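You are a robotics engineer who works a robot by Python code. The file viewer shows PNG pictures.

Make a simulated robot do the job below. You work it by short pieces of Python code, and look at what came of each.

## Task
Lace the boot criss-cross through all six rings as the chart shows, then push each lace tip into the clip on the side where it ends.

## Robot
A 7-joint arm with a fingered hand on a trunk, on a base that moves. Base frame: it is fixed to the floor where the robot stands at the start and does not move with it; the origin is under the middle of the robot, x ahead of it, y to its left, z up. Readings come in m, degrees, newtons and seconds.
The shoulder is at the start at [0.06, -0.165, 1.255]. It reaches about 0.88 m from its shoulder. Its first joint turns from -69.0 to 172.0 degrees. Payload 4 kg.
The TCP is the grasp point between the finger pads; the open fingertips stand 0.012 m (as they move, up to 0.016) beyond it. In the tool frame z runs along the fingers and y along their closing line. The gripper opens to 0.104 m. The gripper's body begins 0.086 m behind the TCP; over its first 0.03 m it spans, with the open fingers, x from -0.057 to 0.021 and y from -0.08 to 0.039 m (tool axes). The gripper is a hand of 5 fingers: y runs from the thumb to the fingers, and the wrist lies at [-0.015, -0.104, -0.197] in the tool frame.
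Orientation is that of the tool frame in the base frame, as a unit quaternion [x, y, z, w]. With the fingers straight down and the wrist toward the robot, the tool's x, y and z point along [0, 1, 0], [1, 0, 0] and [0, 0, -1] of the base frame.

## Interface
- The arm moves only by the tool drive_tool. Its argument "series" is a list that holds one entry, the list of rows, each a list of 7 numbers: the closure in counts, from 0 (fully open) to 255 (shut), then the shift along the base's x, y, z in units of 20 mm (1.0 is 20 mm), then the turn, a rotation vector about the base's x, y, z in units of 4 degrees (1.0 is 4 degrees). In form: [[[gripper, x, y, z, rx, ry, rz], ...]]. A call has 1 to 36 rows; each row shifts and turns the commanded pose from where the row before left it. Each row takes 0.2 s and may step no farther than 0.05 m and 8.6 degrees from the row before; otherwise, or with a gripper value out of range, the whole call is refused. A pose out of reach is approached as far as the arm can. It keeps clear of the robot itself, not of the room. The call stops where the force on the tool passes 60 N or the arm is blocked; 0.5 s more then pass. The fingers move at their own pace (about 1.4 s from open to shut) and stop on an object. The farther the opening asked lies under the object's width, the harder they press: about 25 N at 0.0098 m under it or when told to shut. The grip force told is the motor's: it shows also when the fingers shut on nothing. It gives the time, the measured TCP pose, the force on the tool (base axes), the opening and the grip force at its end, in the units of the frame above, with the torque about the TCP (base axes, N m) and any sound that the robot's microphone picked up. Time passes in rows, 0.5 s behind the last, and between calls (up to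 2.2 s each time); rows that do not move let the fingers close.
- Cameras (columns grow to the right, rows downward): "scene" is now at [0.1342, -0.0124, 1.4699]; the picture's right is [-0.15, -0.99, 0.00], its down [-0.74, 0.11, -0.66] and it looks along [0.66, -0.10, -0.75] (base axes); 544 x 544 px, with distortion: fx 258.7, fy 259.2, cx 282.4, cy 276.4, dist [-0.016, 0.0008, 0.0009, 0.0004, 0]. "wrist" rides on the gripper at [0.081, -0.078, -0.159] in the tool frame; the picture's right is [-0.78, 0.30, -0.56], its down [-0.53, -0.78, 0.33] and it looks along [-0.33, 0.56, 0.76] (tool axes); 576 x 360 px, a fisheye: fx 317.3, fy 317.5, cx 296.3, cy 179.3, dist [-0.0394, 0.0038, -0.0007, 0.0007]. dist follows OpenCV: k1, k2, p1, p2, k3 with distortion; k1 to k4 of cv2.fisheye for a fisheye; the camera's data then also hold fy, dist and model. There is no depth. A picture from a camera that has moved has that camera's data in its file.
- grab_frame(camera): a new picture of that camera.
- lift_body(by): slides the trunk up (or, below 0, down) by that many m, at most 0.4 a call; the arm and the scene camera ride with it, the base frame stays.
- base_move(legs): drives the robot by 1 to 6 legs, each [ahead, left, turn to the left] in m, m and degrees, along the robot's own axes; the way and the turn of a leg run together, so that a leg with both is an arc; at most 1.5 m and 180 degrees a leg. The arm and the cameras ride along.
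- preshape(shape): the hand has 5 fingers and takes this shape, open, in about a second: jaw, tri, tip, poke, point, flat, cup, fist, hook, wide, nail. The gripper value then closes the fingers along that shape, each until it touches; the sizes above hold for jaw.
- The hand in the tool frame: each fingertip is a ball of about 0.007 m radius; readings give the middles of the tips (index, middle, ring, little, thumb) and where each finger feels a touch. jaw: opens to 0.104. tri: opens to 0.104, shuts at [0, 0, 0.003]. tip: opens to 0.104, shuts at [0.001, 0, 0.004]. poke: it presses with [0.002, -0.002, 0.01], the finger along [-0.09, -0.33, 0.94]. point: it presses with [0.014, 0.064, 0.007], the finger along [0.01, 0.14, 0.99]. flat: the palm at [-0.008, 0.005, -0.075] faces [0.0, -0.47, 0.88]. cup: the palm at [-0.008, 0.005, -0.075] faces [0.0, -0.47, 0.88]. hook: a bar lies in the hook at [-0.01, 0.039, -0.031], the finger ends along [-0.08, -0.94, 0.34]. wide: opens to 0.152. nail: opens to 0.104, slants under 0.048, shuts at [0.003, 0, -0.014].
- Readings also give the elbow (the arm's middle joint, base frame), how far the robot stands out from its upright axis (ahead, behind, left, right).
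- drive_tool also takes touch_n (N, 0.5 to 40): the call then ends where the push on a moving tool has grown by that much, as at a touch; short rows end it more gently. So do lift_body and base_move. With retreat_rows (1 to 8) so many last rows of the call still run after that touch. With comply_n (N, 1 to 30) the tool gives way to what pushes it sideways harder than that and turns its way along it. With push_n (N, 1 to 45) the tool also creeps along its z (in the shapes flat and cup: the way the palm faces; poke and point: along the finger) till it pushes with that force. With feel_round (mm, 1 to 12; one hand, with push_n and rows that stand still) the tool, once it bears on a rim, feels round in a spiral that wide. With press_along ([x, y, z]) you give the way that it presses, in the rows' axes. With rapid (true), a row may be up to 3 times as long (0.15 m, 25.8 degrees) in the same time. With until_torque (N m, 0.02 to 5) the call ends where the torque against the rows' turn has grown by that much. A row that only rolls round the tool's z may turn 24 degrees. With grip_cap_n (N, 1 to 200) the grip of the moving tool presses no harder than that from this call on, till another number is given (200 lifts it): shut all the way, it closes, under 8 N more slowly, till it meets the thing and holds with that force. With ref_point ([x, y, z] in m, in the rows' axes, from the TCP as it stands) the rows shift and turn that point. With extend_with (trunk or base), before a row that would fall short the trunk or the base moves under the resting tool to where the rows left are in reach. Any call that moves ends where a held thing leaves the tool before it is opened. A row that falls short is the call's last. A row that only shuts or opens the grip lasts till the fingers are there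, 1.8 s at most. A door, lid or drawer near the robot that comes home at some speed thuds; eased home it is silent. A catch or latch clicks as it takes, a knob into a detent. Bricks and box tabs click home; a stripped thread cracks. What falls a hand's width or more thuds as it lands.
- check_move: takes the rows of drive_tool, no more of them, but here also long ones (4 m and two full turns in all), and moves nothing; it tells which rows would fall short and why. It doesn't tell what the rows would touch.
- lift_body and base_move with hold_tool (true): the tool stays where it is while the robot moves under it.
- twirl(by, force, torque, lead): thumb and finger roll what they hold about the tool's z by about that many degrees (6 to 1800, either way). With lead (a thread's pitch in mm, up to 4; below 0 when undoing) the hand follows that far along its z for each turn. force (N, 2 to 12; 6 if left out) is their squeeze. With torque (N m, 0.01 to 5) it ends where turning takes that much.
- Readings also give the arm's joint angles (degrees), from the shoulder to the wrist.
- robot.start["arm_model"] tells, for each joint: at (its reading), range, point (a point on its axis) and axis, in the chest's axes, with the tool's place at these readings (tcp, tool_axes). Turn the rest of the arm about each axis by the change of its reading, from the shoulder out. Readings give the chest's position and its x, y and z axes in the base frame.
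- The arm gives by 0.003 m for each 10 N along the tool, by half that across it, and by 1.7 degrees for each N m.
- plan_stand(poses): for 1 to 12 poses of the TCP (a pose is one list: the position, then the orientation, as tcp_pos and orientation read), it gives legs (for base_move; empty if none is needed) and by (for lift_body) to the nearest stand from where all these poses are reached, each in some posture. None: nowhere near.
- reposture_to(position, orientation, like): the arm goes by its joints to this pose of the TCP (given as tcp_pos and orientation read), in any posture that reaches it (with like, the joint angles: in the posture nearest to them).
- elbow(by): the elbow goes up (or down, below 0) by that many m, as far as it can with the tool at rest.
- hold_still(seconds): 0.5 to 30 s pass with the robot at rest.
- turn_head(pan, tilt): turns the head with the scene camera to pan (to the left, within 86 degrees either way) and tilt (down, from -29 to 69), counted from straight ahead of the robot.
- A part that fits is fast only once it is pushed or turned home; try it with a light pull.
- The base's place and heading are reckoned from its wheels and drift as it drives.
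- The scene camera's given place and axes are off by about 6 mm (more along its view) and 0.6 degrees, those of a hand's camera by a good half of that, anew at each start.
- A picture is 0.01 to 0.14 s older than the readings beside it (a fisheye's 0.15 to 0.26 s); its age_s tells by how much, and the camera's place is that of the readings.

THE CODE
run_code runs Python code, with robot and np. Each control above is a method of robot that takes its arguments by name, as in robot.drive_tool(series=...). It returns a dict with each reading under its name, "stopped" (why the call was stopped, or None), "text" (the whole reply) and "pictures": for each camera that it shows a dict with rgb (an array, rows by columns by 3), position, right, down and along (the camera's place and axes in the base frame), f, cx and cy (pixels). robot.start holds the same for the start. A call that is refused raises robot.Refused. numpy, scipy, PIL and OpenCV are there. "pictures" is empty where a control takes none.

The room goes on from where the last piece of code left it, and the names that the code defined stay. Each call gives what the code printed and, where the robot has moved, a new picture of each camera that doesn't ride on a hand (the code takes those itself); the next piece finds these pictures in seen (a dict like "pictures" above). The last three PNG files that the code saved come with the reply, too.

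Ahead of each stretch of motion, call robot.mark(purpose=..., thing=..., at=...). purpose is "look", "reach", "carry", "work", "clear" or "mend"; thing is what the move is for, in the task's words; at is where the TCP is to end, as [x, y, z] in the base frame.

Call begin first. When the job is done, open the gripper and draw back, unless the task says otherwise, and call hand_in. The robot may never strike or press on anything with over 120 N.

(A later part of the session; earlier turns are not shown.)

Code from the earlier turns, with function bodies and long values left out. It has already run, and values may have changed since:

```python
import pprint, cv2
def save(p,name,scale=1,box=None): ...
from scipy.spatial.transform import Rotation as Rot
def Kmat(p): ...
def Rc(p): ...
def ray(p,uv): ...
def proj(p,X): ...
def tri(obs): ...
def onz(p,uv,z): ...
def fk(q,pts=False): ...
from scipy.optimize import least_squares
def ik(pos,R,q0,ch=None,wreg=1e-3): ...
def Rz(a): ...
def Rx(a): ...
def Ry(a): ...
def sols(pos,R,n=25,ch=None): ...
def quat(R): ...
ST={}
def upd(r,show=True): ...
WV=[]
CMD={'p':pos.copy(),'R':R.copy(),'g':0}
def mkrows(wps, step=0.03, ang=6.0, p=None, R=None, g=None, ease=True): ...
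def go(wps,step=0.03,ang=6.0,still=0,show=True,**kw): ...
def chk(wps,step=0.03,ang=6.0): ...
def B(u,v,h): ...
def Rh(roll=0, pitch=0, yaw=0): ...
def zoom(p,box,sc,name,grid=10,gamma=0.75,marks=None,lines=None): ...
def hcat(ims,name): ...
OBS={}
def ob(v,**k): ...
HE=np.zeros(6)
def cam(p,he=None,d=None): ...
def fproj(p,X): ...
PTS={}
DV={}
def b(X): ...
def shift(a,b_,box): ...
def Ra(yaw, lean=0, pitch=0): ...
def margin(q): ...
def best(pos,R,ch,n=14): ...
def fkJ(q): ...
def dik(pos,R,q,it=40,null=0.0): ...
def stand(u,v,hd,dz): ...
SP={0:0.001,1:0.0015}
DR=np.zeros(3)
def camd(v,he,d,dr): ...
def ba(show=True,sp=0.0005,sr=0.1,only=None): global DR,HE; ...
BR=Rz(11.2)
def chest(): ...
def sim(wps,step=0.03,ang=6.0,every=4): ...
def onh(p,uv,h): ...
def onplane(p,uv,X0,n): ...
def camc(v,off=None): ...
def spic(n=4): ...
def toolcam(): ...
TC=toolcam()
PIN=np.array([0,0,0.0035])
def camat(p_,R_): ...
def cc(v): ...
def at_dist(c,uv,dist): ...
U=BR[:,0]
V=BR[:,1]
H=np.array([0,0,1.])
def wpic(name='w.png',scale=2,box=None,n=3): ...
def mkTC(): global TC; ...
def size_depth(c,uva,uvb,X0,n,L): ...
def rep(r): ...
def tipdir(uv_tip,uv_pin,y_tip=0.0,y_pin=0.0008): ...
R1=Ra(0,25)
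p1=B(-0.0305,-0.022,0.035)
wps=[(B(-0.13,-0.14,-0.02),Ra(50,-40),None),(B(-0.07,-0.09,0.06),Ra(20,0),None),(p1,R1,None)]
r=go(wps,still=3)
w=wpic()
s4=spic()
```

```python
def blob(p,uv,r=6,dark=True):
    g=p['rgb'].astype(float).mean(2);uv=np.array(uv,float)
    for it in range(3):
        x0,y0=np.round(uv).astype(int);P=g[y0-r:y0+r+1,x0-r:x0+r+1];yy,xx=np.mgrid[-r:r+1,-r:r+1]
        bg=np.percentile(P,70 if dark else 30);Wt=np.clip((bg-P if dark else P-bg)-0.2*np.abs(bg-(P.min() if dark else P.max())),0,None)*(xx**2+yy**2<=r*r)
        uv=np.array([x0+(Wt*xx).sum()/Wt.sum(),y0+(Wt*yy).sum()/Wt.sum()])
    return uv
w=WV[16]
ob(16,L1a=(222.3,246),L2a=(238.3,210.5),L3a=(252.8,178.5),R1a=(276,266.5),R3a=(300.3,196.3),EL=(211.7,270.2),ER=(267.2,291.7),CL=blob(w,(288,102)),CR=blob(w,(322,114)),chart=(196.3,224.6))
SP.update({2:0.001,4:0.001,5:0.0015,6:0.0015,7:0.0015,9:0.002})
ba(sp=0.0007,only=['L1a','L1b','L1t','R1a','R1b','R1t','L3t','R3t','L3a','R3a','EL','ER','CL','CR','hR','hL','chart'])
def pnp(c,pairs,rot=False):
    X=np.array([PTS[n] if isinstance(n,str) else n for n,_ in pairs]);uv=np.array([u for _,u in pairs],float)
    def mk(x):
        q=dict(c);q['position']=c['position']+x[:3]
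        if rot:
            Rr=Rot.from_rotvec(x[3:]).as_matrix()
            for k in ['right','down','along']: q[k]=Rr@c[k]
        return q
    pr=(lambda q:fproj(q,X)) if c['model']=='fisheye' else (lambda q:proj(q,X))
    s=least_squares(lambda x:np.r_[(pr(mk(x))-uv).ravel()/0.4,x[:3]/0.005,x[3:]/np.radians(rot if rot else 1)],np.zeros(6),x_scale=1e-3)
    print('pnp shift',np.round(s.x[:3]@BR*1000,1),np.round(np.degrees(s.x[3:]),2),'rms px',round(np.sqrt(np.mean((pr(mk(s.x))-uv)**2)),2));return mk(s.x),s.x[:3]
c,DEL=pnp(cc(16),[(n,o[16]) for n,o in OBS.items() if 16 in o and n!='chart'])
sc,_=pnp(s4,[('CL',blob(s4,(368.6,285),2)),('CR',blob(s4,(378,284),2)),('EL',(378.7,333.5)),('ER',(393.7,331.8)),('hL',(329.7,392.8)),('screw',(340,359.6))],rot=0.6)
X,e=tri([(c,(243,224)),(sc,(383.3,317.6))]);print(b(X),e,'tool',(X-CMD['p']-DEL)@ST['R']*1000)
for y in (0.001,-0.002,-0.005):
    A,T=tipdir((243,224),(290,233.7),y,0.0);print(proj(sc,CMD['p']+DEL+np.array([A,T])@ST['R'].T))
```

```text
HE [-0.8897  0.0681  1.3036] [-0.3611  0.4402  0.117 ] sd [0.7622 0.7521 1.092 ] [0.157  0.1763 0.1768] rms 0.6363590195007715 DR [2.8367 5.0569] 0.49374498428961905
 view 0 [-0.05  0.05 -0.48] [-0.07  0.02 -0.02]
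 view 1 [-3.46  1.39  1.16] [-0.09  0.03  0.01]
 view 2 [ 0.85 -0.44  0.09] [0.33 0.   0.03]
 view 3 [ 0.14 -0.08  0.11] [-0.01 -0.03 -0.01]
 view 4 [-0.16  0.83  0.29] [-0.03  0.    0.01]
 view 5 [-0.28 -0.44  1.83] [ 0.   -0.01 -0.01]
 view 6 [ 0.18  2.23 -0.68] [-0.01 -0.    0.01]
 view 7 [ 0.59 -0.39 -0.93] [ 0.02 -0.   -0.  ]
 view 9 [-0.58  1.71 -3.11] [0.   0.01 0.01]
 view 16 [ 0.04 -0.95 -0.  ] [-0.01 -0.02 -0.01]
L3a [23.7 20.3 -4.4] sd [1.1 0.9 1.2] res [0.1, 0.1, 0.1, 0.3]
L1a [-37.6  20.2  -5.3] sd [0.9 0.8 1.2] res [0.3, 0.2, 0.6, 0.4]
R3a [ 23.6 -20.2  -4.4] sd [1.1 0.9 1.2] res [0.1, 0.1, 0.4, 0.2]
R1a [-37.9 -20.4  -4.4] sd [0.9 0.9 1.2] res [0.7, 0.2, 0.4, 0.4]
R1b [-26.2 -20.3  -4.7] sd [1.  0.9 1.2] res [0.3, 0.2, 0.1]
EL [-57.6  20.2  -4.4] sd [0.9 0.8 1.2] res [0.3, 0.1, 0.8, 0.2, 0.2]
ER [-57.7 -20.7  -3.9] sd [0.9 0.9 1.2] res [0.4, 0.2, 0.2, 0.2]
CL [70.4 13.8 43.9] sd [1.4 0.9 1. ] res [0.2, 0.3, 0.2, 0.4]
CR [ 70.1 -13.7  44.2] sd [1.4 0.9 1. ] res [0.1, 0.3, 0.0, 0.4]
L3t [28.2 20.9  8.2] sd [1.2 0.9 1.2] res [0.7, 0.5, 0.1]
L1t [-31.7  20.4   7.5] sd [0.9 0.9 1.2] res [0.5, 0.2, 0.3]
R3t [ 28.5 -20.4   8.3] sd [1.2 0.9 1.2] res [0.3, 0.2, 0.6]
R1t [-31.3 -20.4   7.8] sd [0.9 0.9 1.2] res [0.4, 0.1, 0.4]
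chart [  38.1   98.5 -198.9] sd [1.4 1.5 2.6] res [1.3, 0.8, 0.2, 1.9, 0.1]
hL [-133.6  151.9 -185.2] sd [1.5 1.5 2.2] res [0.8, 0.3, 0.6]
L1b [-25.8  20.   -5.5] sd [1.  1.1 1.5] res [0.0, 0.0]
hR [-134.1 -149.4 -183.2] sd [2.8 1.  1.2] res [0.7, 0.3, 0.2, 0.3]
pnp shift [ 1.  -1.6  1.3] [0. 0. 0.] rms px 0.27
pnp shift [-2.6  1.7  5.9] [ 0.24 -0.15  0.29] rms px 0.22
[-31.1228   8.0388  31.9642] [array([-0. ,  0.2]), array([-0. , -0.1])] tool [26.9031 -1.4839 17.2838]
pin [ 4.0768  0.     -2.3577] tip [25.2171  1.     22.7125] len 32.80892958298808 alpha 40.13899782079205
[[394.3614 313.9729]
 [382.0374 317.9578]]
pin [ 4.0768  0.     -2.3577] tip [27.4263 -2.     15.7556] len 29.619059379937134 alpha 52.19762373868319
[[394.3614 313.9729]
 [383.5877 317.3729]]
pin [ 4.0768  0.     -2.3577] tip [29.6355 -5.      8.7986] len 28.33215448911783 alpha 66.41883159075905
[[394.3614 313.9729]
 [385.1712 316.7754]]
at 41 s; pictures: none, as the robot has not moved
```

```python
def Bm(u,v,h): return B(u/1000,v/1000,h/1000)
TT=np.array([0.0269,-0.0015,0.0173])
def tippose(uvh,R): return (Bm(*uvh)-DEL-R@TT,R,None)
robot.mark(purpose='work',thing='the right lace tip through the bottom left ring',at=tippose((-31.7,42,-7),Ra(0,13))[0].tolist())
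r=go([tippose((-31.7,14,14),Ra(0,5)),tippose((-31.7,15,3.5),Ra(0,2))],step=0.008,still=3);rep(r)
w=wpic(None)
RING={}
def ringpts(n):
    a,b_,t=PTS[n+'a'],PTS[n+'b'],PTS[n+'t'];c=(a+b_)/2;ht=t[2]-c[2];c=c+V*((t-c)@V)/3
    P=[(-6,0),(-6,4),(-6,ht*1000-3.8),(-5,ht*1000-1.2),(-2.5,ht*1000-0.1),(0,ht*1000),(2.5,ht*1000-0.1),(5,ht*1000-1.2),(6,ht*1000-3.8),(6,4),(6,0)]
    return np.array([c+U*x/1000+H*y/1000 for x,y in P])
for n in ['L1','L2','L3','R1','R2','R3']: RING[n]=ringpts(n)
def cdel(v=-1):
    q=cc(v);q['position']=q['position']+DEL;return q
def overlay(v,box,sc,name,c=None,marks=None,gamma=0.6):
    c=cdel(v) if c is None else c
    return zoom(WV[v],box,sc,name,gamma=gamma,lines=[fproj(c,P) for P in RING.values()],marks=list(fproj(c,np.array([PTS[n] for n in ['EL','ER','CL','CR']])))+(marks or []))
overlay(-1,(200,70,370,290),6,'a.png')
```

```text
t 42.5 stop None p [0.7038, -0.0677, 1.0016] F [-0.2, -1.1, 0.3] w 0.0001 g 4.7 q [-52.3, 123.5, -0.6, 112.2, -2.6, -20.9, 127.1] elb [0.4856, -0.2159, 1.4742]
  err mm [1.8 1.7 1. ] deg [ 0.05 -0.11 -0.08]
    mean force: [0.16, -0.03, 0.02]
    moment: [-0.03, 0.01, 0.03]
    width: 0.0001
    grasp_force: 4.7
    fingertips: [[0.002, 0.0054, 0.0045], [-0.008, -0.0031, -0.0571], [-0.0245, -0.0048, -0.0652], [-0.0373, -0.0062, -0.0691], [-0.0003, -0.0057, 0.0025]]
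    touch: [[0.0024, 0.0017, -0.0021], -, -, -, [0.0019, -0.0023, -0.0019]]
WV 17 given-cmd [ 1.3  1.4 -0.4]
at 43 s; pictures: scene, a.png
```

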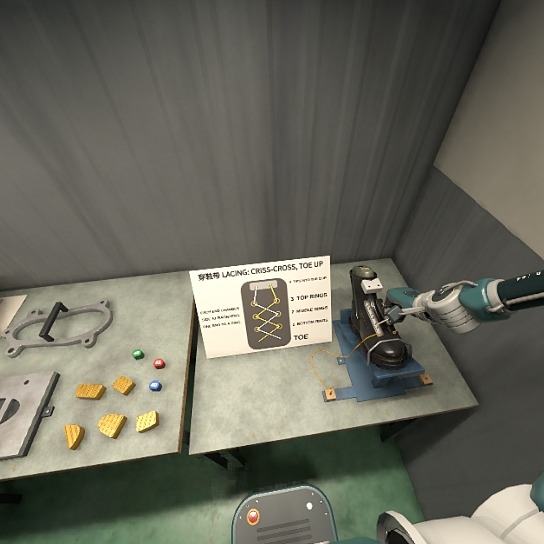

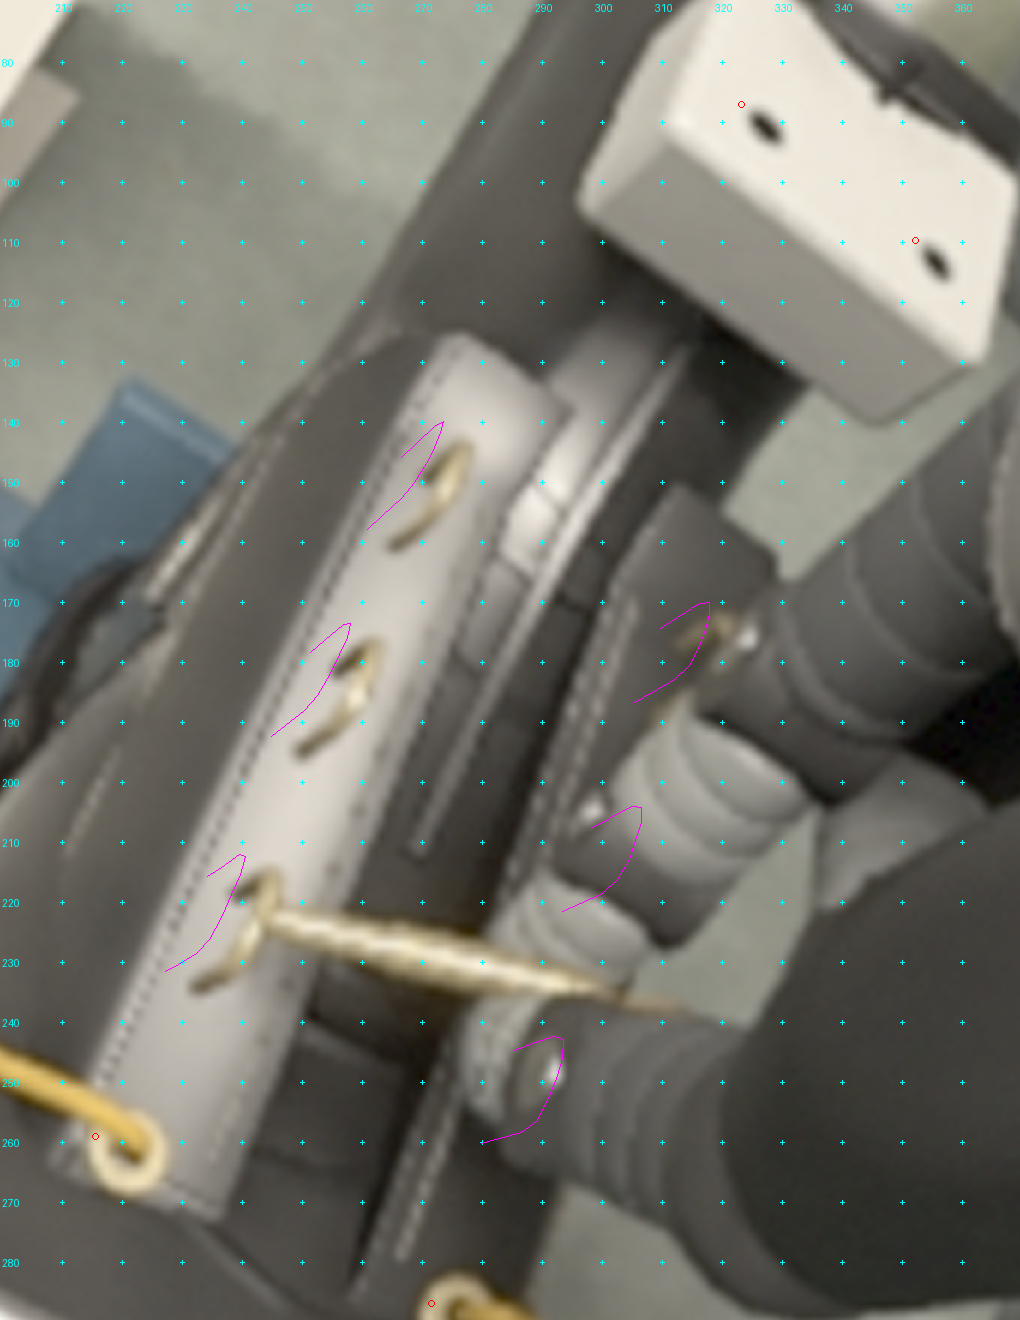

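```python
w=WV[17]
ob(17,L1a=(232,234.7),L2a=(249.5,195),L3a=(265,160.8),L1b=(238.7,218.7),L2b=(255.5,181.3),L3b=(270.5,149),EL=(220.8,262),CL=blob(w,(327.3,91)),CR=blob(w,(355.5,113.3)))
c,DEL=pnp(cc(17),[(n,o[17]) for n,o in OBS.items() if 17 in o],rot=0.15)
s5=spic()
sc,_=pnp(s5,[('CL',blob(s5,(368.6,285),2)),('CR',blob(s5,(378,284),2)),('EL',(378.7,333.5)),('ER',(393.7,331.8)),('hL',(329.7,392.8)),('screw',(340,359.6))],rot=0.6)
for y in (0.001,-0.002,-0.005):
    A,T=tipdir((243,222.3),(290,232.7),y,0.0);X=CMD['p']+DEL+ST['R']@T;print(b(X),proj(sc,X))
hcat([overlay(-1,(220,200,310,260),9,None,c),zoom(s5,(368,305,403,340),16,None,gamma=0.6,lines=[proj(sc,P) for P in RING.values()])],'a.png')
```

```text
pnp shift [0.9 2.3 1.7] [-0.09 -0.01  0.05] rms px 0.24
pnp shift [-3.   1.7  5.9] [ 0.21 -0.16  0.36] rms px 0.24
pin [ 4.8755  0.     -3.5051] tip [26.405   1.     20.3694] len 32.163839102552046 alpha 42.04341014385299
[-29.2093  18.605    0.8879] [376.203  323.6952]
pin [ 4.8755  0.     -3.5051] tip [28.5681 -2.     13.5036] len 29.234084816869565 alpha 54.32573498922935
[-32.2206  20.5283   7.8199] [376.6167 323.3812]
pin [ 4.8755  0.     -3.5051] tip [30.7311 -5.      6.6377] len 28.22034794346553 alpha 68.58050731259283
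[-35.2319  22.4516  14.7518] [377.0392 323.0605]
at 43 s; pictures: a.png
```

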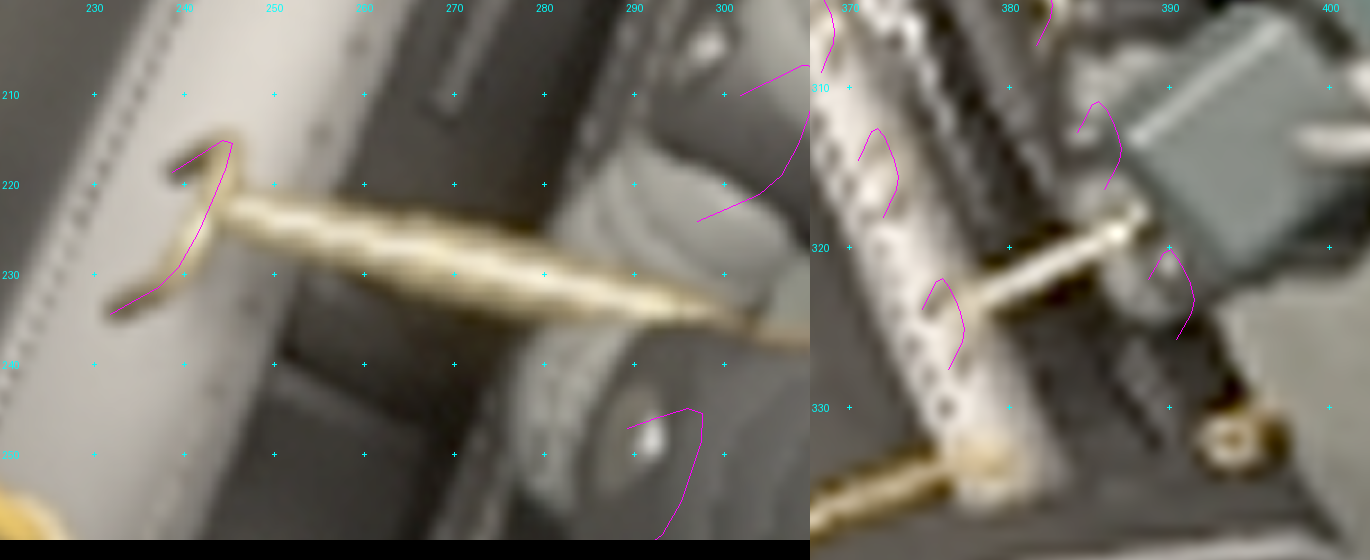

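```python
def rel(du,dv,dh,p=None): return (CMD['p'] if p is None else p)+BR@np.array([du,dv,dh])/1000
r=go([(rel(-0.5,-2.5,-1),None,None),(rel(-0.7,-2.5,-5),None,None),(rel(-0.7,6,-6.5),None,None)],step=0.004,still=2);rep(r)
w=wpic(None)
overlay(-1,(210,190,320,270),10,'a.png')
```

```text
t 44.3 stop None p [0.7008, -0.0629, 0.9947] F [0.2, 0.3, 0.2] w 0.0001 g 6.1 q [-54.3, 123.2, 1.0, 112.4, -2.7, -22.2, 126.8] elb [0.4872, -0.2154, 1.4716]
  err mm [0.6 0.7 0.6] deg [ 0.05 -0.11 -0.08]
    mean force: [0.16, 0.15, -0.07]
    moment: [-0.04, -0.03, -0.02]
    width: 0.0001
    grasp_force: 6.1
    fingertips: [[0.0025, 0.003, 0.002], [-0.008, -0.0019, -0.0579], [-0.0249, -0.0036, -0.0647], [-0.0371, -0.0045, -0.07], [0.0003, -0.0032, 0.0019]]
WV 18 given-cmd [0.1 1.6 1.1]
at 44 s; pictures: scene, a.png
```

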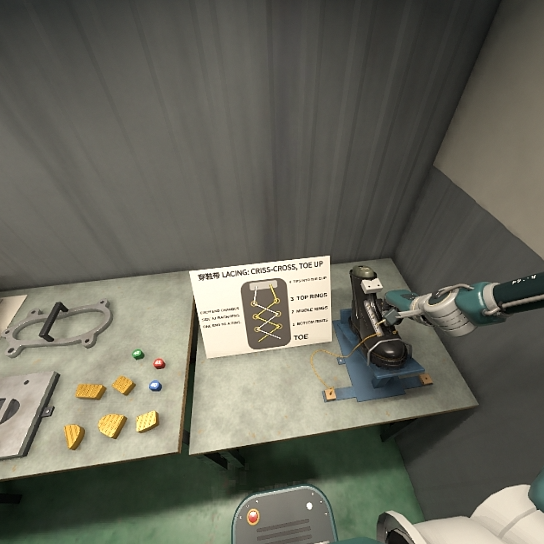

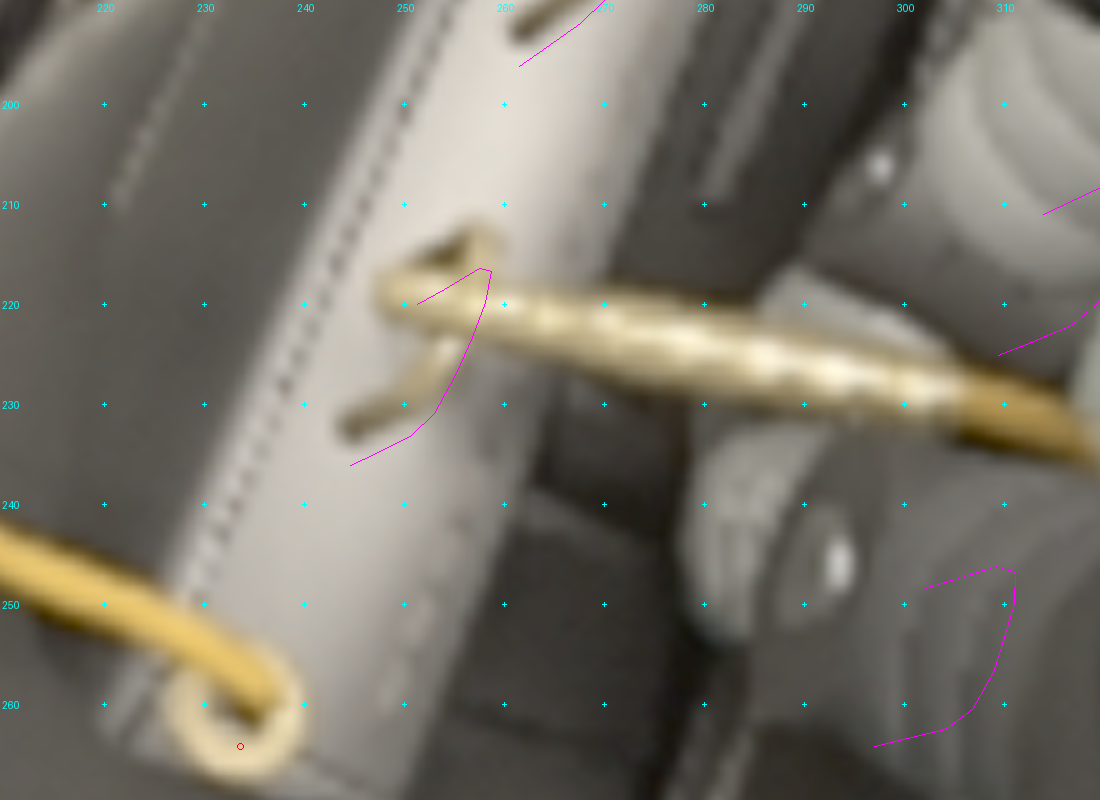

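```python
w=wpic('w.png',2,n=6)
s6=spic(6)
hcat([zoom(w,(235,200,280,245),16,None,gamma=1.3,grid=0),zoom(s6,(368,305,403,340),16,None,gamma=0.8,grid=0)],'a.png')
print(ST['r']['text'])
```

```text
WV 19 given-cmd [0.1 1.6 1.1]
time_s: 44.3
tcp_pos: [0.7008, -0.0629, 0.9947]
orientation: [0.635, 0.772, 0.012, -0.013]
contact_force: [0.2, 0.3, 0.2]
mean force: [0.16, 0.15, -0.07]
moment: [-0.04, -0.03, -0.02]
width: 0.0001
grasp_force: 6.1
shape: tip
fingertips: [[0.0025, 0.003, 0.002], [-0.008, -0.0019, -0.0579], [-0.0249, -0.0036, -0.0647], [-0.0371, -0.0045, -0.07], [0.0003, -0.0032, 0.0019]]
joint angles: [-54.3, 123.2, 1.0, 112.4, -2.7, -22.2, 126.8]
elbow: [0.4872, -0.2154, 1.4716]
joints allow a turn about the tool's z of: [90.0, -80.0]
trunk travel left (down, up): [-0.872, 0.038]
robot x, y, heading: [0.1771, 0.1759, 11.6]
stands out: [0.508, 0.24, 0.24, 0.532]
chest position: [0.1815, 0.1774, 1.3774]
chest axes: [[0.9804, 0.1971, -0.0019], [-0.1971, 0.9804, 0.0036], [0.0026, -0.0032, 1.0]]
head pan, tilt: [-8.5, 48.3]
at 44 s; pictures: w.png, a.png
```

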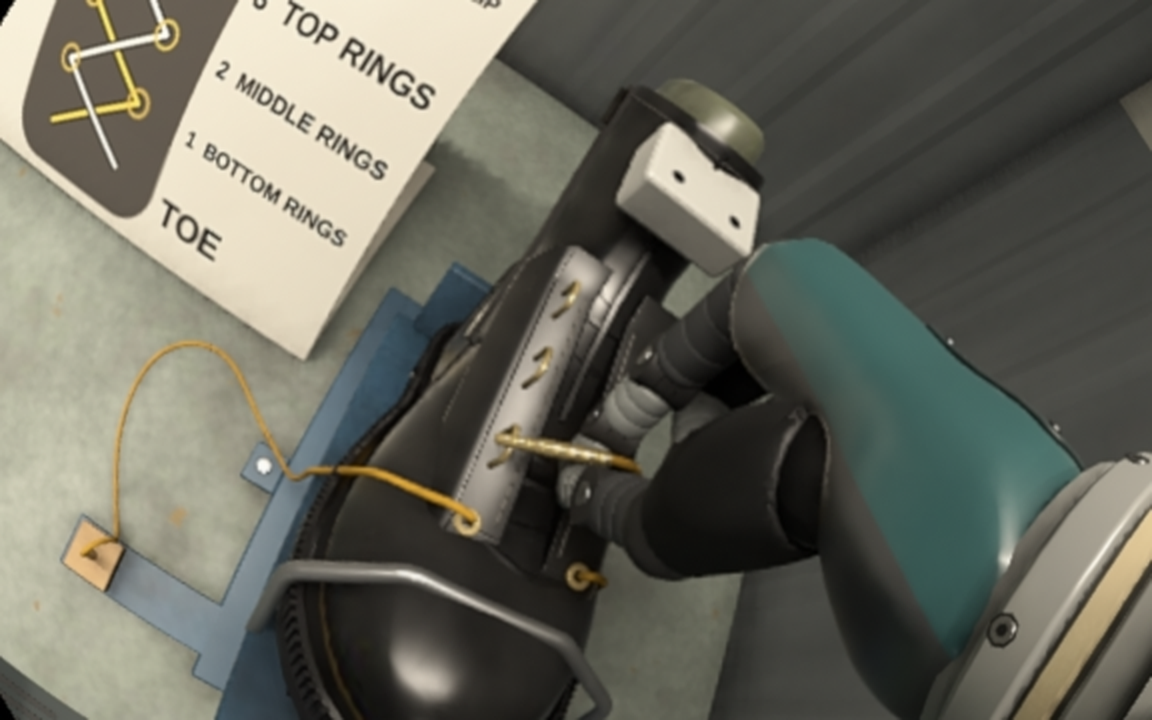

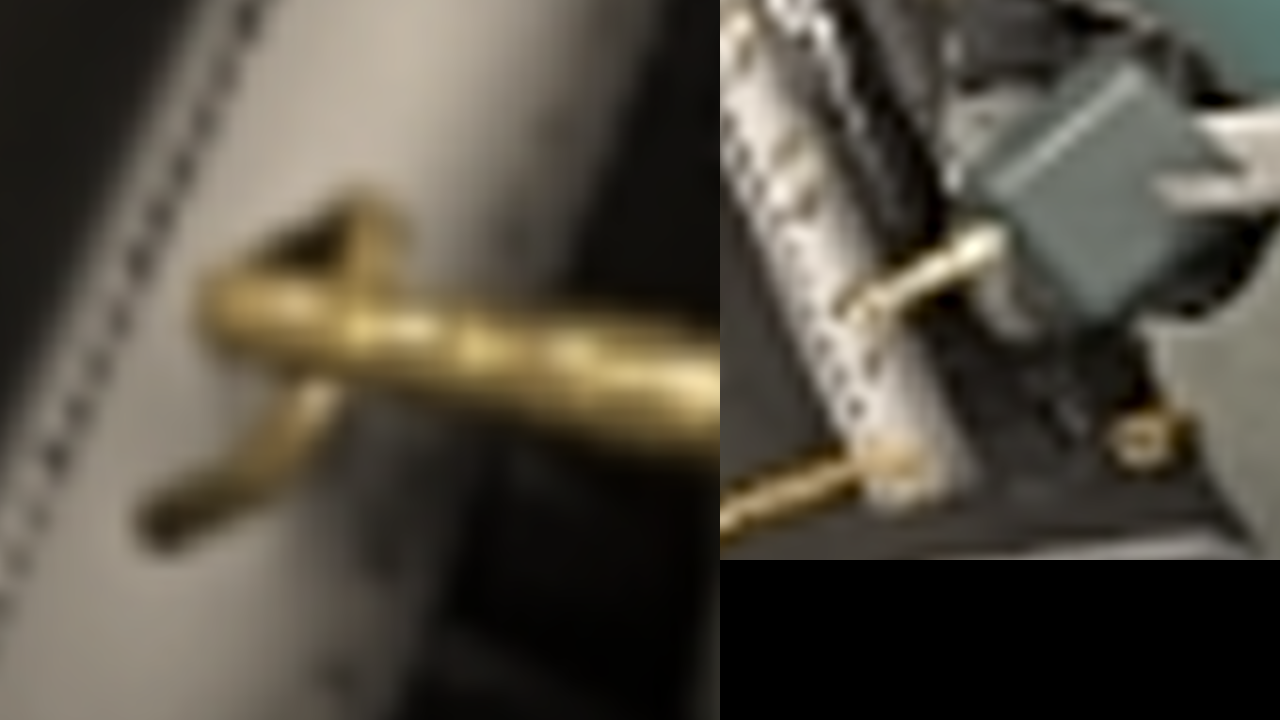

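```python
def autofit(v,c0=None,use=('L1','L2','L3'),clip=True,eye=(),show=True,rng_=4):
    p=WV[v];c0=cdel(v) if c0 is None else c0
    im=p['rgb'].astype(np.float32);br=(im[...,0]+im[...,1])/2-im[...,2];br=br/(im.mean(2)+40)
    ridge=cv2.GaussianBlur(br,(0,0),1.0)-cv2.GaussianBlur(br,(0,0),3.0)
    from scipy.ndimage import map_coordinates as mc
    def dense(P): return np.vstack([np.linspace(P[i],P[i+1],3,endpoint=False) for i in range(len(P)-1)])
    X=np.vstack([dense(RING[n]) for n in use]);uv0=fproj(c0,X)
    bestv=max(((mc(ridge,[uv0[:,1]+dy,uv0[:,0]+dx],order=1).mean(),dx,dy) for dx in np.arange(-7,7.1,0.5) for dy in np.arange(-7,7.1,0.5)))
    pairs=[]
    for n in use:
        u0=fproj(c0,dense(RING[n]))
        s,dx,dy=max(((mc(ridge,[u0[:,1]+dy,u0[:,0]+dx],order=1).mean(),dx,dy) for dx in bestv[1]+np.arange(-2,2.1,0.2) for dy in bestv[2]+np.arange(-2,2.1,0.2)))
        Xc=RING[n].mean(0);pairs.append((Xc,fproj(c0,Xc)[0]+[dx,dy]))
    if clip:
        for n in (['CL','CR'] if clip is True else clip): pairs.append((n,blob(p,fproj(c0,PTS[n])[0]+bestv[1:])))
    pairs+=list(eye)
    return pnp(cc(v),pairs,rot=0.12)
c,DEL=autofit(19,use=('L2','L3'),eye=[('EL',(233.2,260.5))])
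print('tcp',b(CMD['p']+DEL))
cv_=lambda v:camd(v,HE,DV[v],DR)
c17,_=pnp(cc(17),[(n,o[17]) for n,o in OBS.items() if 17 in o],rot=0.15)
print('tongue line end',[np.round(x,1) for x in (b(tri([(cv_(1),(204.3,213.5)),(c17,(269.5,211.5)),(cv_(4),(61.8,151.5))])[0]),)])
print('crease',b(tri([(cv_(1),(188,227.5)),(cv_(4),(47,164.5))])[0]),b(tri([(cv_(1),(181.5,239.5)),(cv_(4),(40.5,175))])[0]))
for uv in [(207,261),(228,278),(240,240),(252,288),(268,238),(288,290)]: print('edge',uv,b(onh(cv_(16),uv,-5.2)))
for uv in [(247,218),(305.5,229.3)]: print([np.round(b(onh(c,uv,h)),1) for h in (10,16,22)])
```

```text
pnp shift [-0.6  1.2  1.9] [0.   0.02 0.01] rms px 0.48
tcp [-32.4895  -3.6507  13.988 ]
pnp shift [0.9 2.3 1.7] [-0.09 -0.01  0.05] rms px 0.24
tongue line end [array([ -7. ,   0.9, -10.2])]
crease [-24.0636   7.6108  -5.1842] [-33.8105   8.0044  -3.7183]
edge (207, 261) [-52.5553  26.2259  -5.2   ]
edge (228, 278) [-58.266    7.8379  -5.2   ]
edge (240, 240) [-28.2747  10.3395  -5.2   ]
edge (252, 288) [-58.7351 -10.1547  -5.2   ]
edge (268, 238) [-18.9148  -8.1263  -5.2   ]
edge (288, 290) [-51.18   -34.1423  -5.2   ]
[array([-34.5,  26.6,  10. ]), array([-37.3,  28.3,  16. ]), array([-40.,  30.,  22.])]
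[array([-21.2, -12. ,  10. ]), array([-24.4,  -8.8,  16. ]), array([-27.7,  -5.7,  22. ])]
at 44 s; pictures: none, as the robot has not moved
```

```python
robot.mark(purpose='mend',thing='the right lace tip',at=rel(0,-8,-7).tolist())
r=go([(rel(0.7,-1,-6),None,None),(rel(1,-8.5,-6),None,None)],step=0.003,still=3,grip_cap_n=1.5);rep(r)
w=wpic(None)
overlay(-1,(200,190,330,280),9,'a.png',gamma=0.8)
```

```text
t 46.4 stop None p [0.7036, -0.069, 0.9919] F [-0.3, 1.6, 5.3] w 0.0001 g 1.7 q [-54.9, 122.1, 1.5, 110.8, -3.2, -20.7, 126.3] elb [0.4826, -0.22, 1.4669]
  err mm [0.8 2.8 3.8] deg [ 0.05 -0.11 -0.01]
    mean force: [-0.13, 2.19, 5.33]
    moment: [0.02, 0.01, -0.01]
    width: 0.0001
    grasp_force: 1.7
    fingertips: [[0.0011, 0.0023, 0.0043], [-0.008, -0.0028, -0.0512], [-0.0255, -0.0076, -0.059], [-0.0356, -0.007, -0.0634], [0.0004, -0.0054, 0.0023]]
    touch: [[0.0018, 0.0021, -0.0112], -, -, -, [0.0025, -0.0053, 0.0051]]
WV 20 given-cmd [0.7 2.  2.7]
at 46 s; pictures: scene, a.png
```

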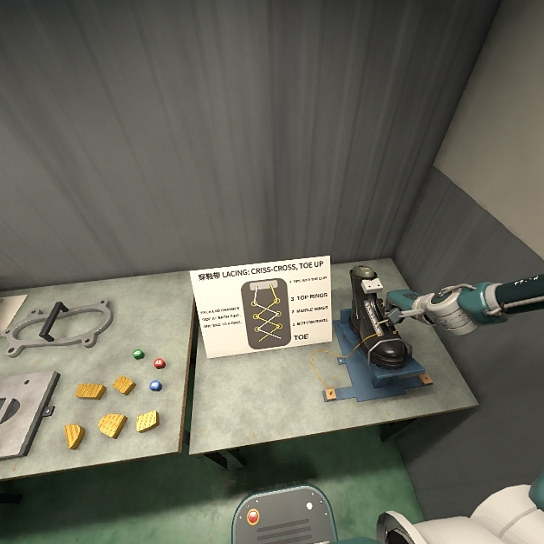

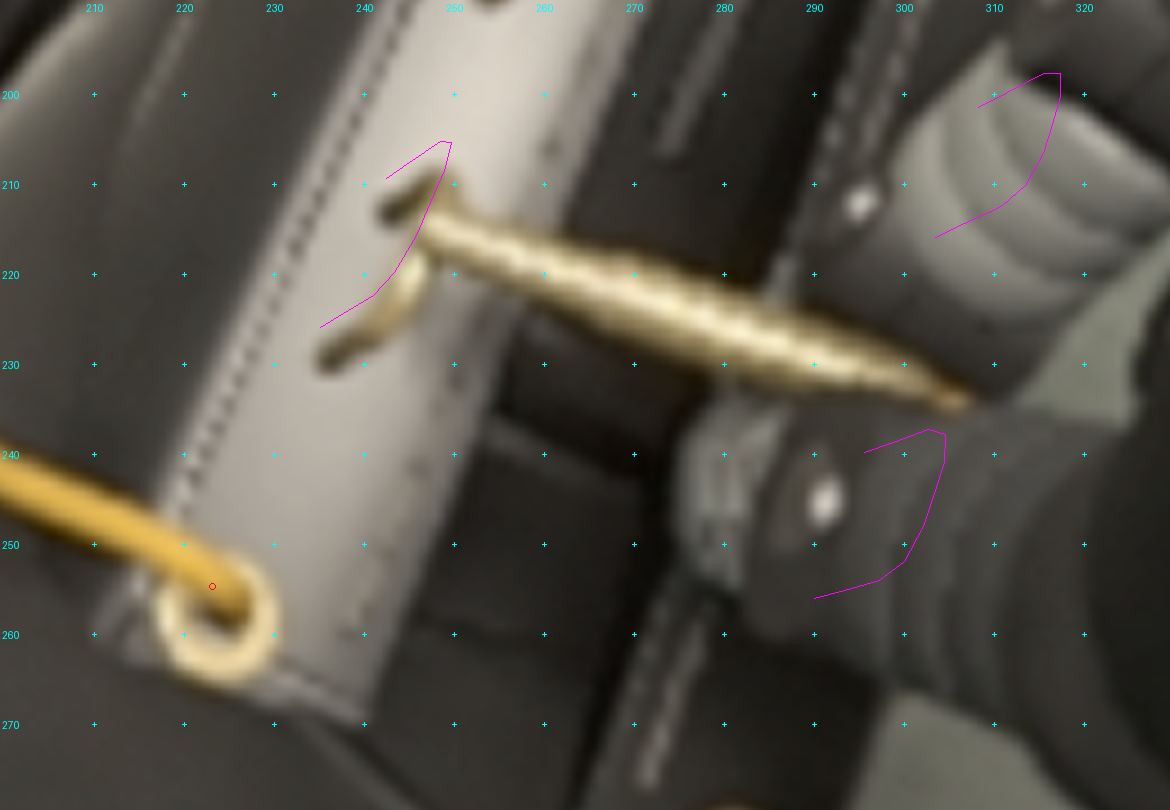

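```python
c,DEL2=autofit(20,use=('L2','L3'),eye=[('EL',(223.5,258.3)),('L1a',(236,229.8)),('L1b',(242.7,213.3))])
tcp=CMD['p']+DEL2;print('tcp',b(tcp),'read',b(ST['p']))
for k in (0,4): print('ball',b(tcp+ST['R']@np.array(ST['r']['fingertips'][k])))
print('touch',b(tcp+ST['R']@np.array([0.0025,-0.0053,0.0051])))
for uv in [(245.5,213.5),(302,232)]: print([np.round(b(onh(c,uv,h)),1) for h in (-4,3,10,16,22)])
s6=spic(6)
sc,_=pnp(s6,[('CL',blob(s6,(368.6,285),2)),('CR',blob(s6,(378,284),2)),('EL',(378.7,333.5)),('ER',(393.7,331.8)),('hL',(329.7,392.8)),('screw',(340,359.6))],rot=0.6)
hcat([zoom(WV[20],(228,195,273,240),14,None,gamma=1.2,grid=0),zoom(s6,(368,305,403,340),18,None,gamma=0.7,grid=0,marks=[proj(sc,tcp+ST['R']@np.array(ST['r']['fingertips'][k])) for k in (0,4)]+[proj(sc,onh(c,(245.5,213.5),h)) for h in (-4,10)])],'a.png')
```

```text
pnp shift [0.3 3.2 5.5] [ 0.01 -0.01 -0.03] rms px 0.45
tcp [-30.6503 -10.1941  11.5815] read [-29.5966 -10.7849   9.9   ]
ball [-28.3415  -8.9433   7.3277]
ball [-36.0456  -9.7126   9.286 ]
touch [-35.9398  -7.515    6.5621]
[array([-25.2,  18.8,  -4. ]), array([-28.5,  20.7,   3. ]), array([-31.8,  22.6,  10. ]), array([-34.6,  24.2,  16. ]), array([-37.4,  25.8,  22. ])]
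[array([-16.2, -22.6,  -4. ]), array([-19.9, -19.1,   3. ]), array([-23.5, -15.5,  10. ]), array([-26.6, -12.5,  16. ]), array([-29.8,  -9.4,  22. ])]
pnp shift [-3.1  1.3  5.3] [ 0.16 -0.16  0.42] rms px 0.24
at 46 s; pictures: a.png
```

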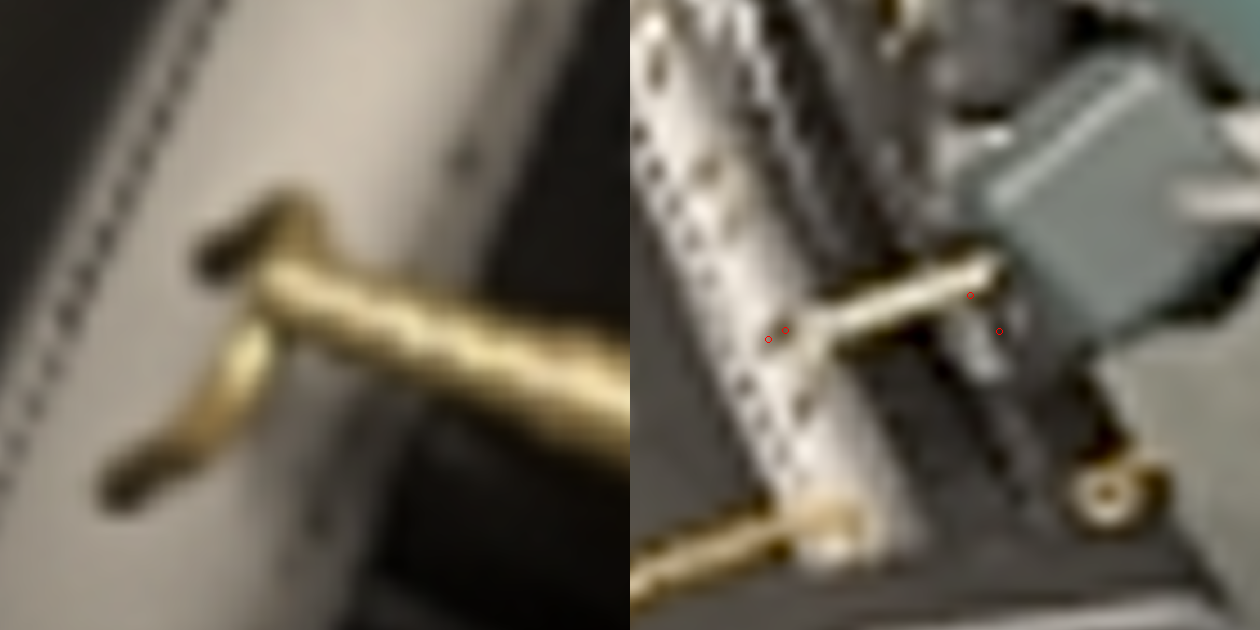

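```python
piv=np.array([0.002,0,-0.011]);Xp=rel(-0.5,2.5,3.5)+CMD['R']@piv
Rn=Ra(0,25)
wps=[(rel(-0.5,2.5,3.5),None,None)]+[(Xp-Ra(0,l)@piv,Ra(0,l),None) for l in (8,14,20,25)]
r=go(wps,still=1);rep(r)
w=wpic(None);a=overlay(-1,(215,195,325,265),6,None,gamma=0.8)
r=go([(None,None,251)],still=3);rep(r)
w=wpic(None);hcat([a,overlay(-1,(215,195,325,265),6,None,gamma=0.8)],'a.png')
```

```text
t 47.8 stop None p [0.703, -0.0643, 0.9932] F [0.3, -0.2, 3.0] w 0.0001 g 1.8 q [-63.3, 103.9, 17.9, 99.7, -5.9, 6.4, 125.6] elb [0.4187, -0.2753, 1.398]
  err mm [2.  0.7 1.4] deg [0.08 0.31 0.17]
    moment: [-0.02, 0.06, 0.03]
    width: 0.0001
    grasp_force: 1.8
    fingertips: [[0.0011, 0.0023, 0.0043], [-0.0078, -0.0037, -0.0506], [-0.0245, -0.0067, -0.0586], [-0.0356, -0.007, -0.0634], [0.0, -0.0058, 0.0026]]
    touch: [[0.002, 0.0015, -0.0108], -, -, -, [-0.0012, -0.0055, 0.0042]]
WV 21 given-cmd [ 0.6  0.3 -0.2]
t 48.7 stop None p [0.7029, -0.0639, 0.9932] F [-0.3, -0.9, 2.1] w 0.0001 g 1.8 q [-63.3, 103.8, 17.9, 99.7, -5.9, 6.3, 125.6] elb [0.4187, -0.2753, 1.398]
  err mm [1.9 1.1 1.4] deg [0.08 0.31 0.17]
    mean force: [0.21, -1.08, 2.45]
    moment: [-0.05, 0.02, 0.02]
    width: 0.0001
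    grasp_force: 1.8
    fingertips: [[0.0011, 0.0023, 0.0043], [-0.0078, -0.0037, -0.0506], [-0.0245, -0.0067, -0.0586], [-0.0356, -0.007, -0.0634], [-0.0013, -0.0044, 0.0034]]
    touch: [[0.002, 0.0026, -0.0107], -, -, -, [-0.0025, -0.0041, 0.0018]]
WV 22 given-cmd [ 0.6  0.8 -0.2]
at 49 s; pictures: scene, a.png
```

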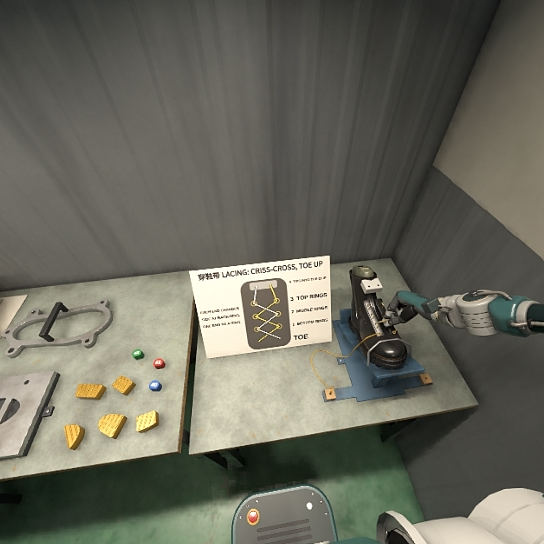

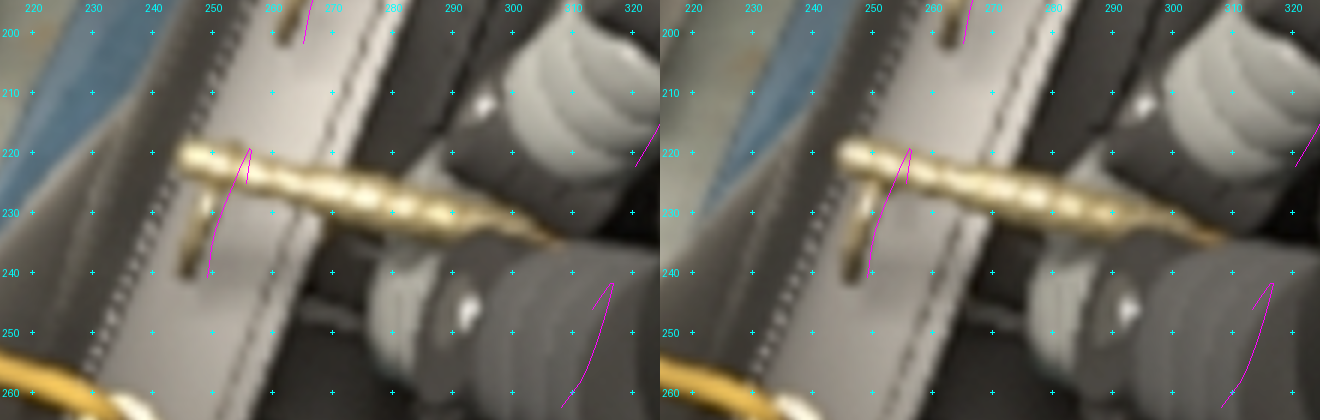

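```python
def lensolve(uv_tip,uv_rear,L=0.0355,y0=0.0):
    A=onplane(TC,uv_rear,np.array([0,y0,0]),np.array([0,1.,0]));o,d=ray(TC,uv_tip)
    t0=(A-o)@d;m=np.linalg.norm(o+t0*d-A);k=np.sqrt(max(L*L-m*m,0))
    print('rear',A*1000,'min len',m*1000,'tips',(o+(t0-k)*d)*1000,(o+(t0+k)*d)*1000);return A,o+(t0+k)*d
lensolve((244,220),(302.5,232.8),y0=0.0005)
lensolve((243,226.3),(299.5,237),y0=0.0008)
r=go([(rel(0,-3,8),None,255),(rel(0,-7,9),Ra(0,-15),None)],step=0.008,still=2);rep(r)
w=wpic(None)
s6=spic(6)
hcat([overlay(-1,(205,190,325,275),7,None,gamma=0.8),zoom(s6,(368,305,403,340),14,None,gamma=0.7,grid=10)],'a.png')
```

```text
rear [  0.8306   0.5    -10.6303] min len 34.33036100335531 tips [34.7063 -9.0482 -5.9914] [29.7093 -1.9631  9.8685]
rear [-2.1358  0.8    -3.4207] min len 34.25065896159809 tips [31.5239 -9.5033  1.1745] [26.2325 -2.521  17.6614]
t 51.0 stop None p [0.7035, -0.0705, 1.0005] F [0.4, 4.1, -0.9] w 0.0001 g 1.6 q [-56.6, 137.5, -0.8, 117.7, 8.3, -39.8, 121.9] elb [0.5283, -0.15, 1.5008]
  err mm [ 1.2  1.4 -0.3] deg [-0.28  0.06  0.  ]
    mean force: [-0.19, 4.09, 0.02]
    moment: [0.06, -0.01, -0.02]
    width: 0.0001
    grasp_force: 1.6
    fingertips: [[0.0022, 0.0041, 0.0043], [-0.0078, -0.0037, -0.0506], [-0.0245, -0.0067, -0.0586], [-0.0356, -0.007, -0.0634], [0.0016, -0.0056, 0.004]]
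    touch: [[0.0034, 0.0024, -0.0111], -, -, -, [-0.0009, -0.005, 0.0044]]
WV 23 given-cmd [ 0.4  2.7 -0.1]
at 51 s; pictures: scene, a.png
```

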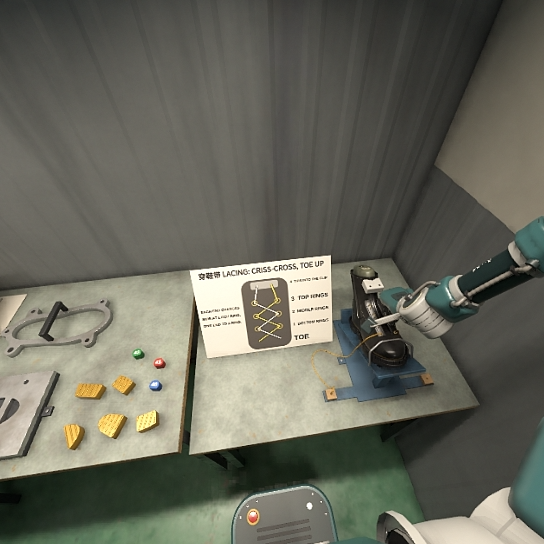

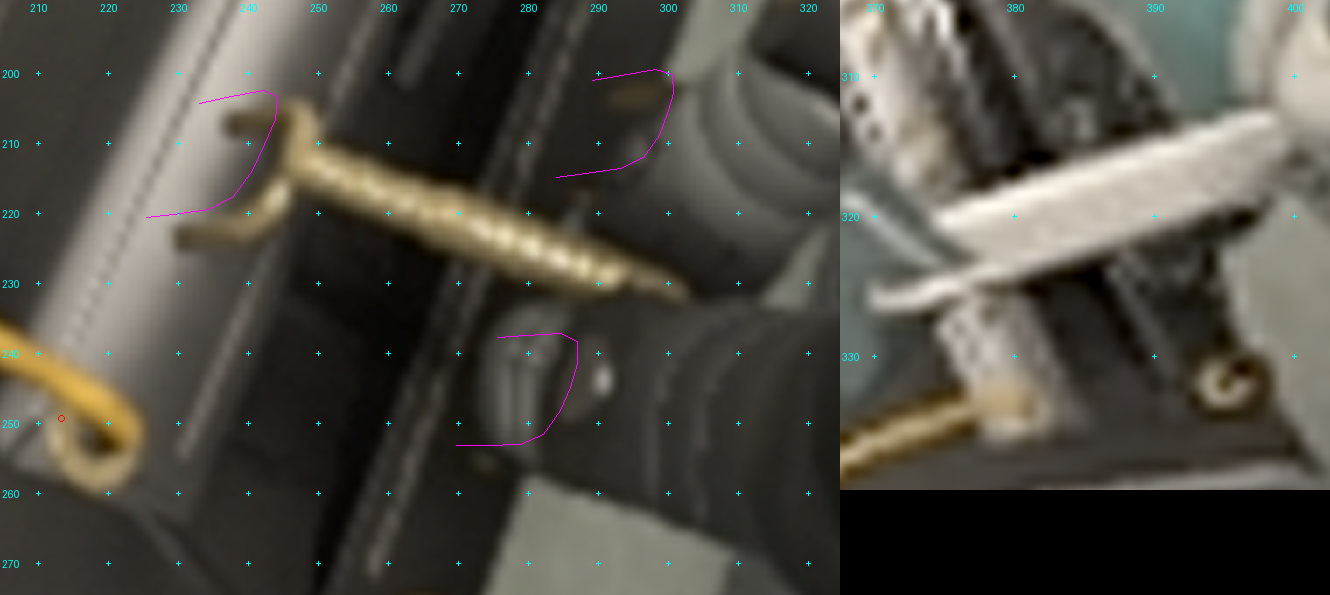

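```python
BOOT=[n for n in PTS if n[0] in 'LR' and n[1] in '123']+['EL','ER','CL','CR']
PTS0={n:PTS[n].copy() for n in PTS}
ctr=np.mean([(PTS[n+'a']+PTS[n+'b'])/4+PTS[n+'t']/2 for n in RING],0);print(b(ctr))
for n in BOOT: PTS[n]=ctr+(PTS0[n]-ctr)*0.983+[0,0,0.0035]
BO=ctr+[0,0,0.0035-0.0005]
for n in RING: RING[n]=ringpts(n)
TC['position']=TC['position']-0.003*(PIN-TC['position'])/np.linalg.norm(PIN-TC['position'])
for n in ['L1','L2','L3','R1','R2','R3']: print(n,b(PTS[n+'a']),b(PTS[n+'b']),b(PTS[n+'t']))
print(b(PTS['CL']),b(PTS['CR']),b(PTS['EL']),b(PTS['ER']))
DEL=np.zeros(3)
for v,eye in [(17,[('EL',(220.8,262)),('L1a',(232,234.7))]),(20,[('EL',(223.5,258.3)),('L1a',(236,229.8))]),(23,[('EL',(218,252.8)),('L1a',(230.3,223.3)),('L1b',(237.3,207))])]:
    c,DEL=autofit(v,use=('L2','L3'),eye=eye);tcp=WV[v]['cmd'][0]+DEL
    print(v,'tcp',b(tcp),'read',b(WV[v]['tcp']),'thumb',b(tcp+WV[v]['R']@np.array(WV[v]['tips'][4])))
for h in (9,3,-3.5):
    X=onh(c,(246.5,212),h);print(b(X),(X-tcp)@ST['R']*1000)
A,T=lensolve((246.5,212),(303,231),L=0.036,y0=0.0005)
zoom(WV[23],(228,195,273,240),18,'a.png',gamma=1.0,grid=0)
```

```text
[-1.4009  0.0337  1.6222]
L1 [-35.5748  19.8075  -6.282 ] [-24.0156  19.6476  -6.4708] [-29.7603  20.0346   6.2932]
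L2 [-5.4638 19.7782 -5.917 ] [ 6.1433 19.5261 -6.1754] [-0.4032 20.2846  6.4466]
L3 [24.6621 19.9337 -5.381 ] [36.1827 19.7198 -5.7187] [29.1079 20.4741  6.9519]
R1 [-35.902  -20.0825  -5.4255] [-24.3732 -20.0052  -5.7325] [-29.4109 -20.1047   6.5631]
R2 [ -5.9741 -19.8379  -5.3901] [  5.7931 -19.9391  -5.5092] [  0.0812 -20.0503   6.9015]
R3 [ 24.5622 -19.9011  -5.403 ] [ 35.9814 -19.7697  -5.0997] [ 29.3747 -20.077    7.0961]
[70.5478 13.5552 42.0595] [ 70.2709 -13.5207  42.3288] [-55.2425  19.8499  -5.3898] [-55.3305 -20.3863  -4.9537]
pnp shift [ 4.1 -0.   0.1] [-0.01  0.01  0.03] rms px 0.26
17 tcp [-25.7198 -10.9248  13.9964] read [-27.747   -9.5822  14.9778] thumb [-31.415  -11.1284  11.4759]
pnp shift [3.4 0.8 3.6] [ 0.02 -0.   -0.04] rms px 0.45
20 tcp [-26.061  -12.5377   5.0395] read [-28.1956 -10.8186   5.2778] thumb [-31.4563 -12.0561   2.7441]
pnp shift [2.4 0.8 0.6] [ 0.06 -0.07 -0.14] rms px 0.38
23 tcp [-27.6106 -12.6365  14.7436] read [-28.5851 -12.2706  13.8778] thumb [-33.2188 -12.146   10.4742]
[-30.6146  21.927    9.    ] [34.8582 -2.9911 -3.5501]
[-27.3712  18.0937   3.    ] [32.7374  0.2635  3.2413]
[-23.8575  13.941   -3.5   ] [30.4399  3.7893 10.5987]
rear [  2.1586   0.5    -13.1033] min len 34.270213614334665 tips [ 37.3808  -6.735  -11.3569] [31.414   2.4384  7.7861]
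at 51 s; pictures: a.png
```

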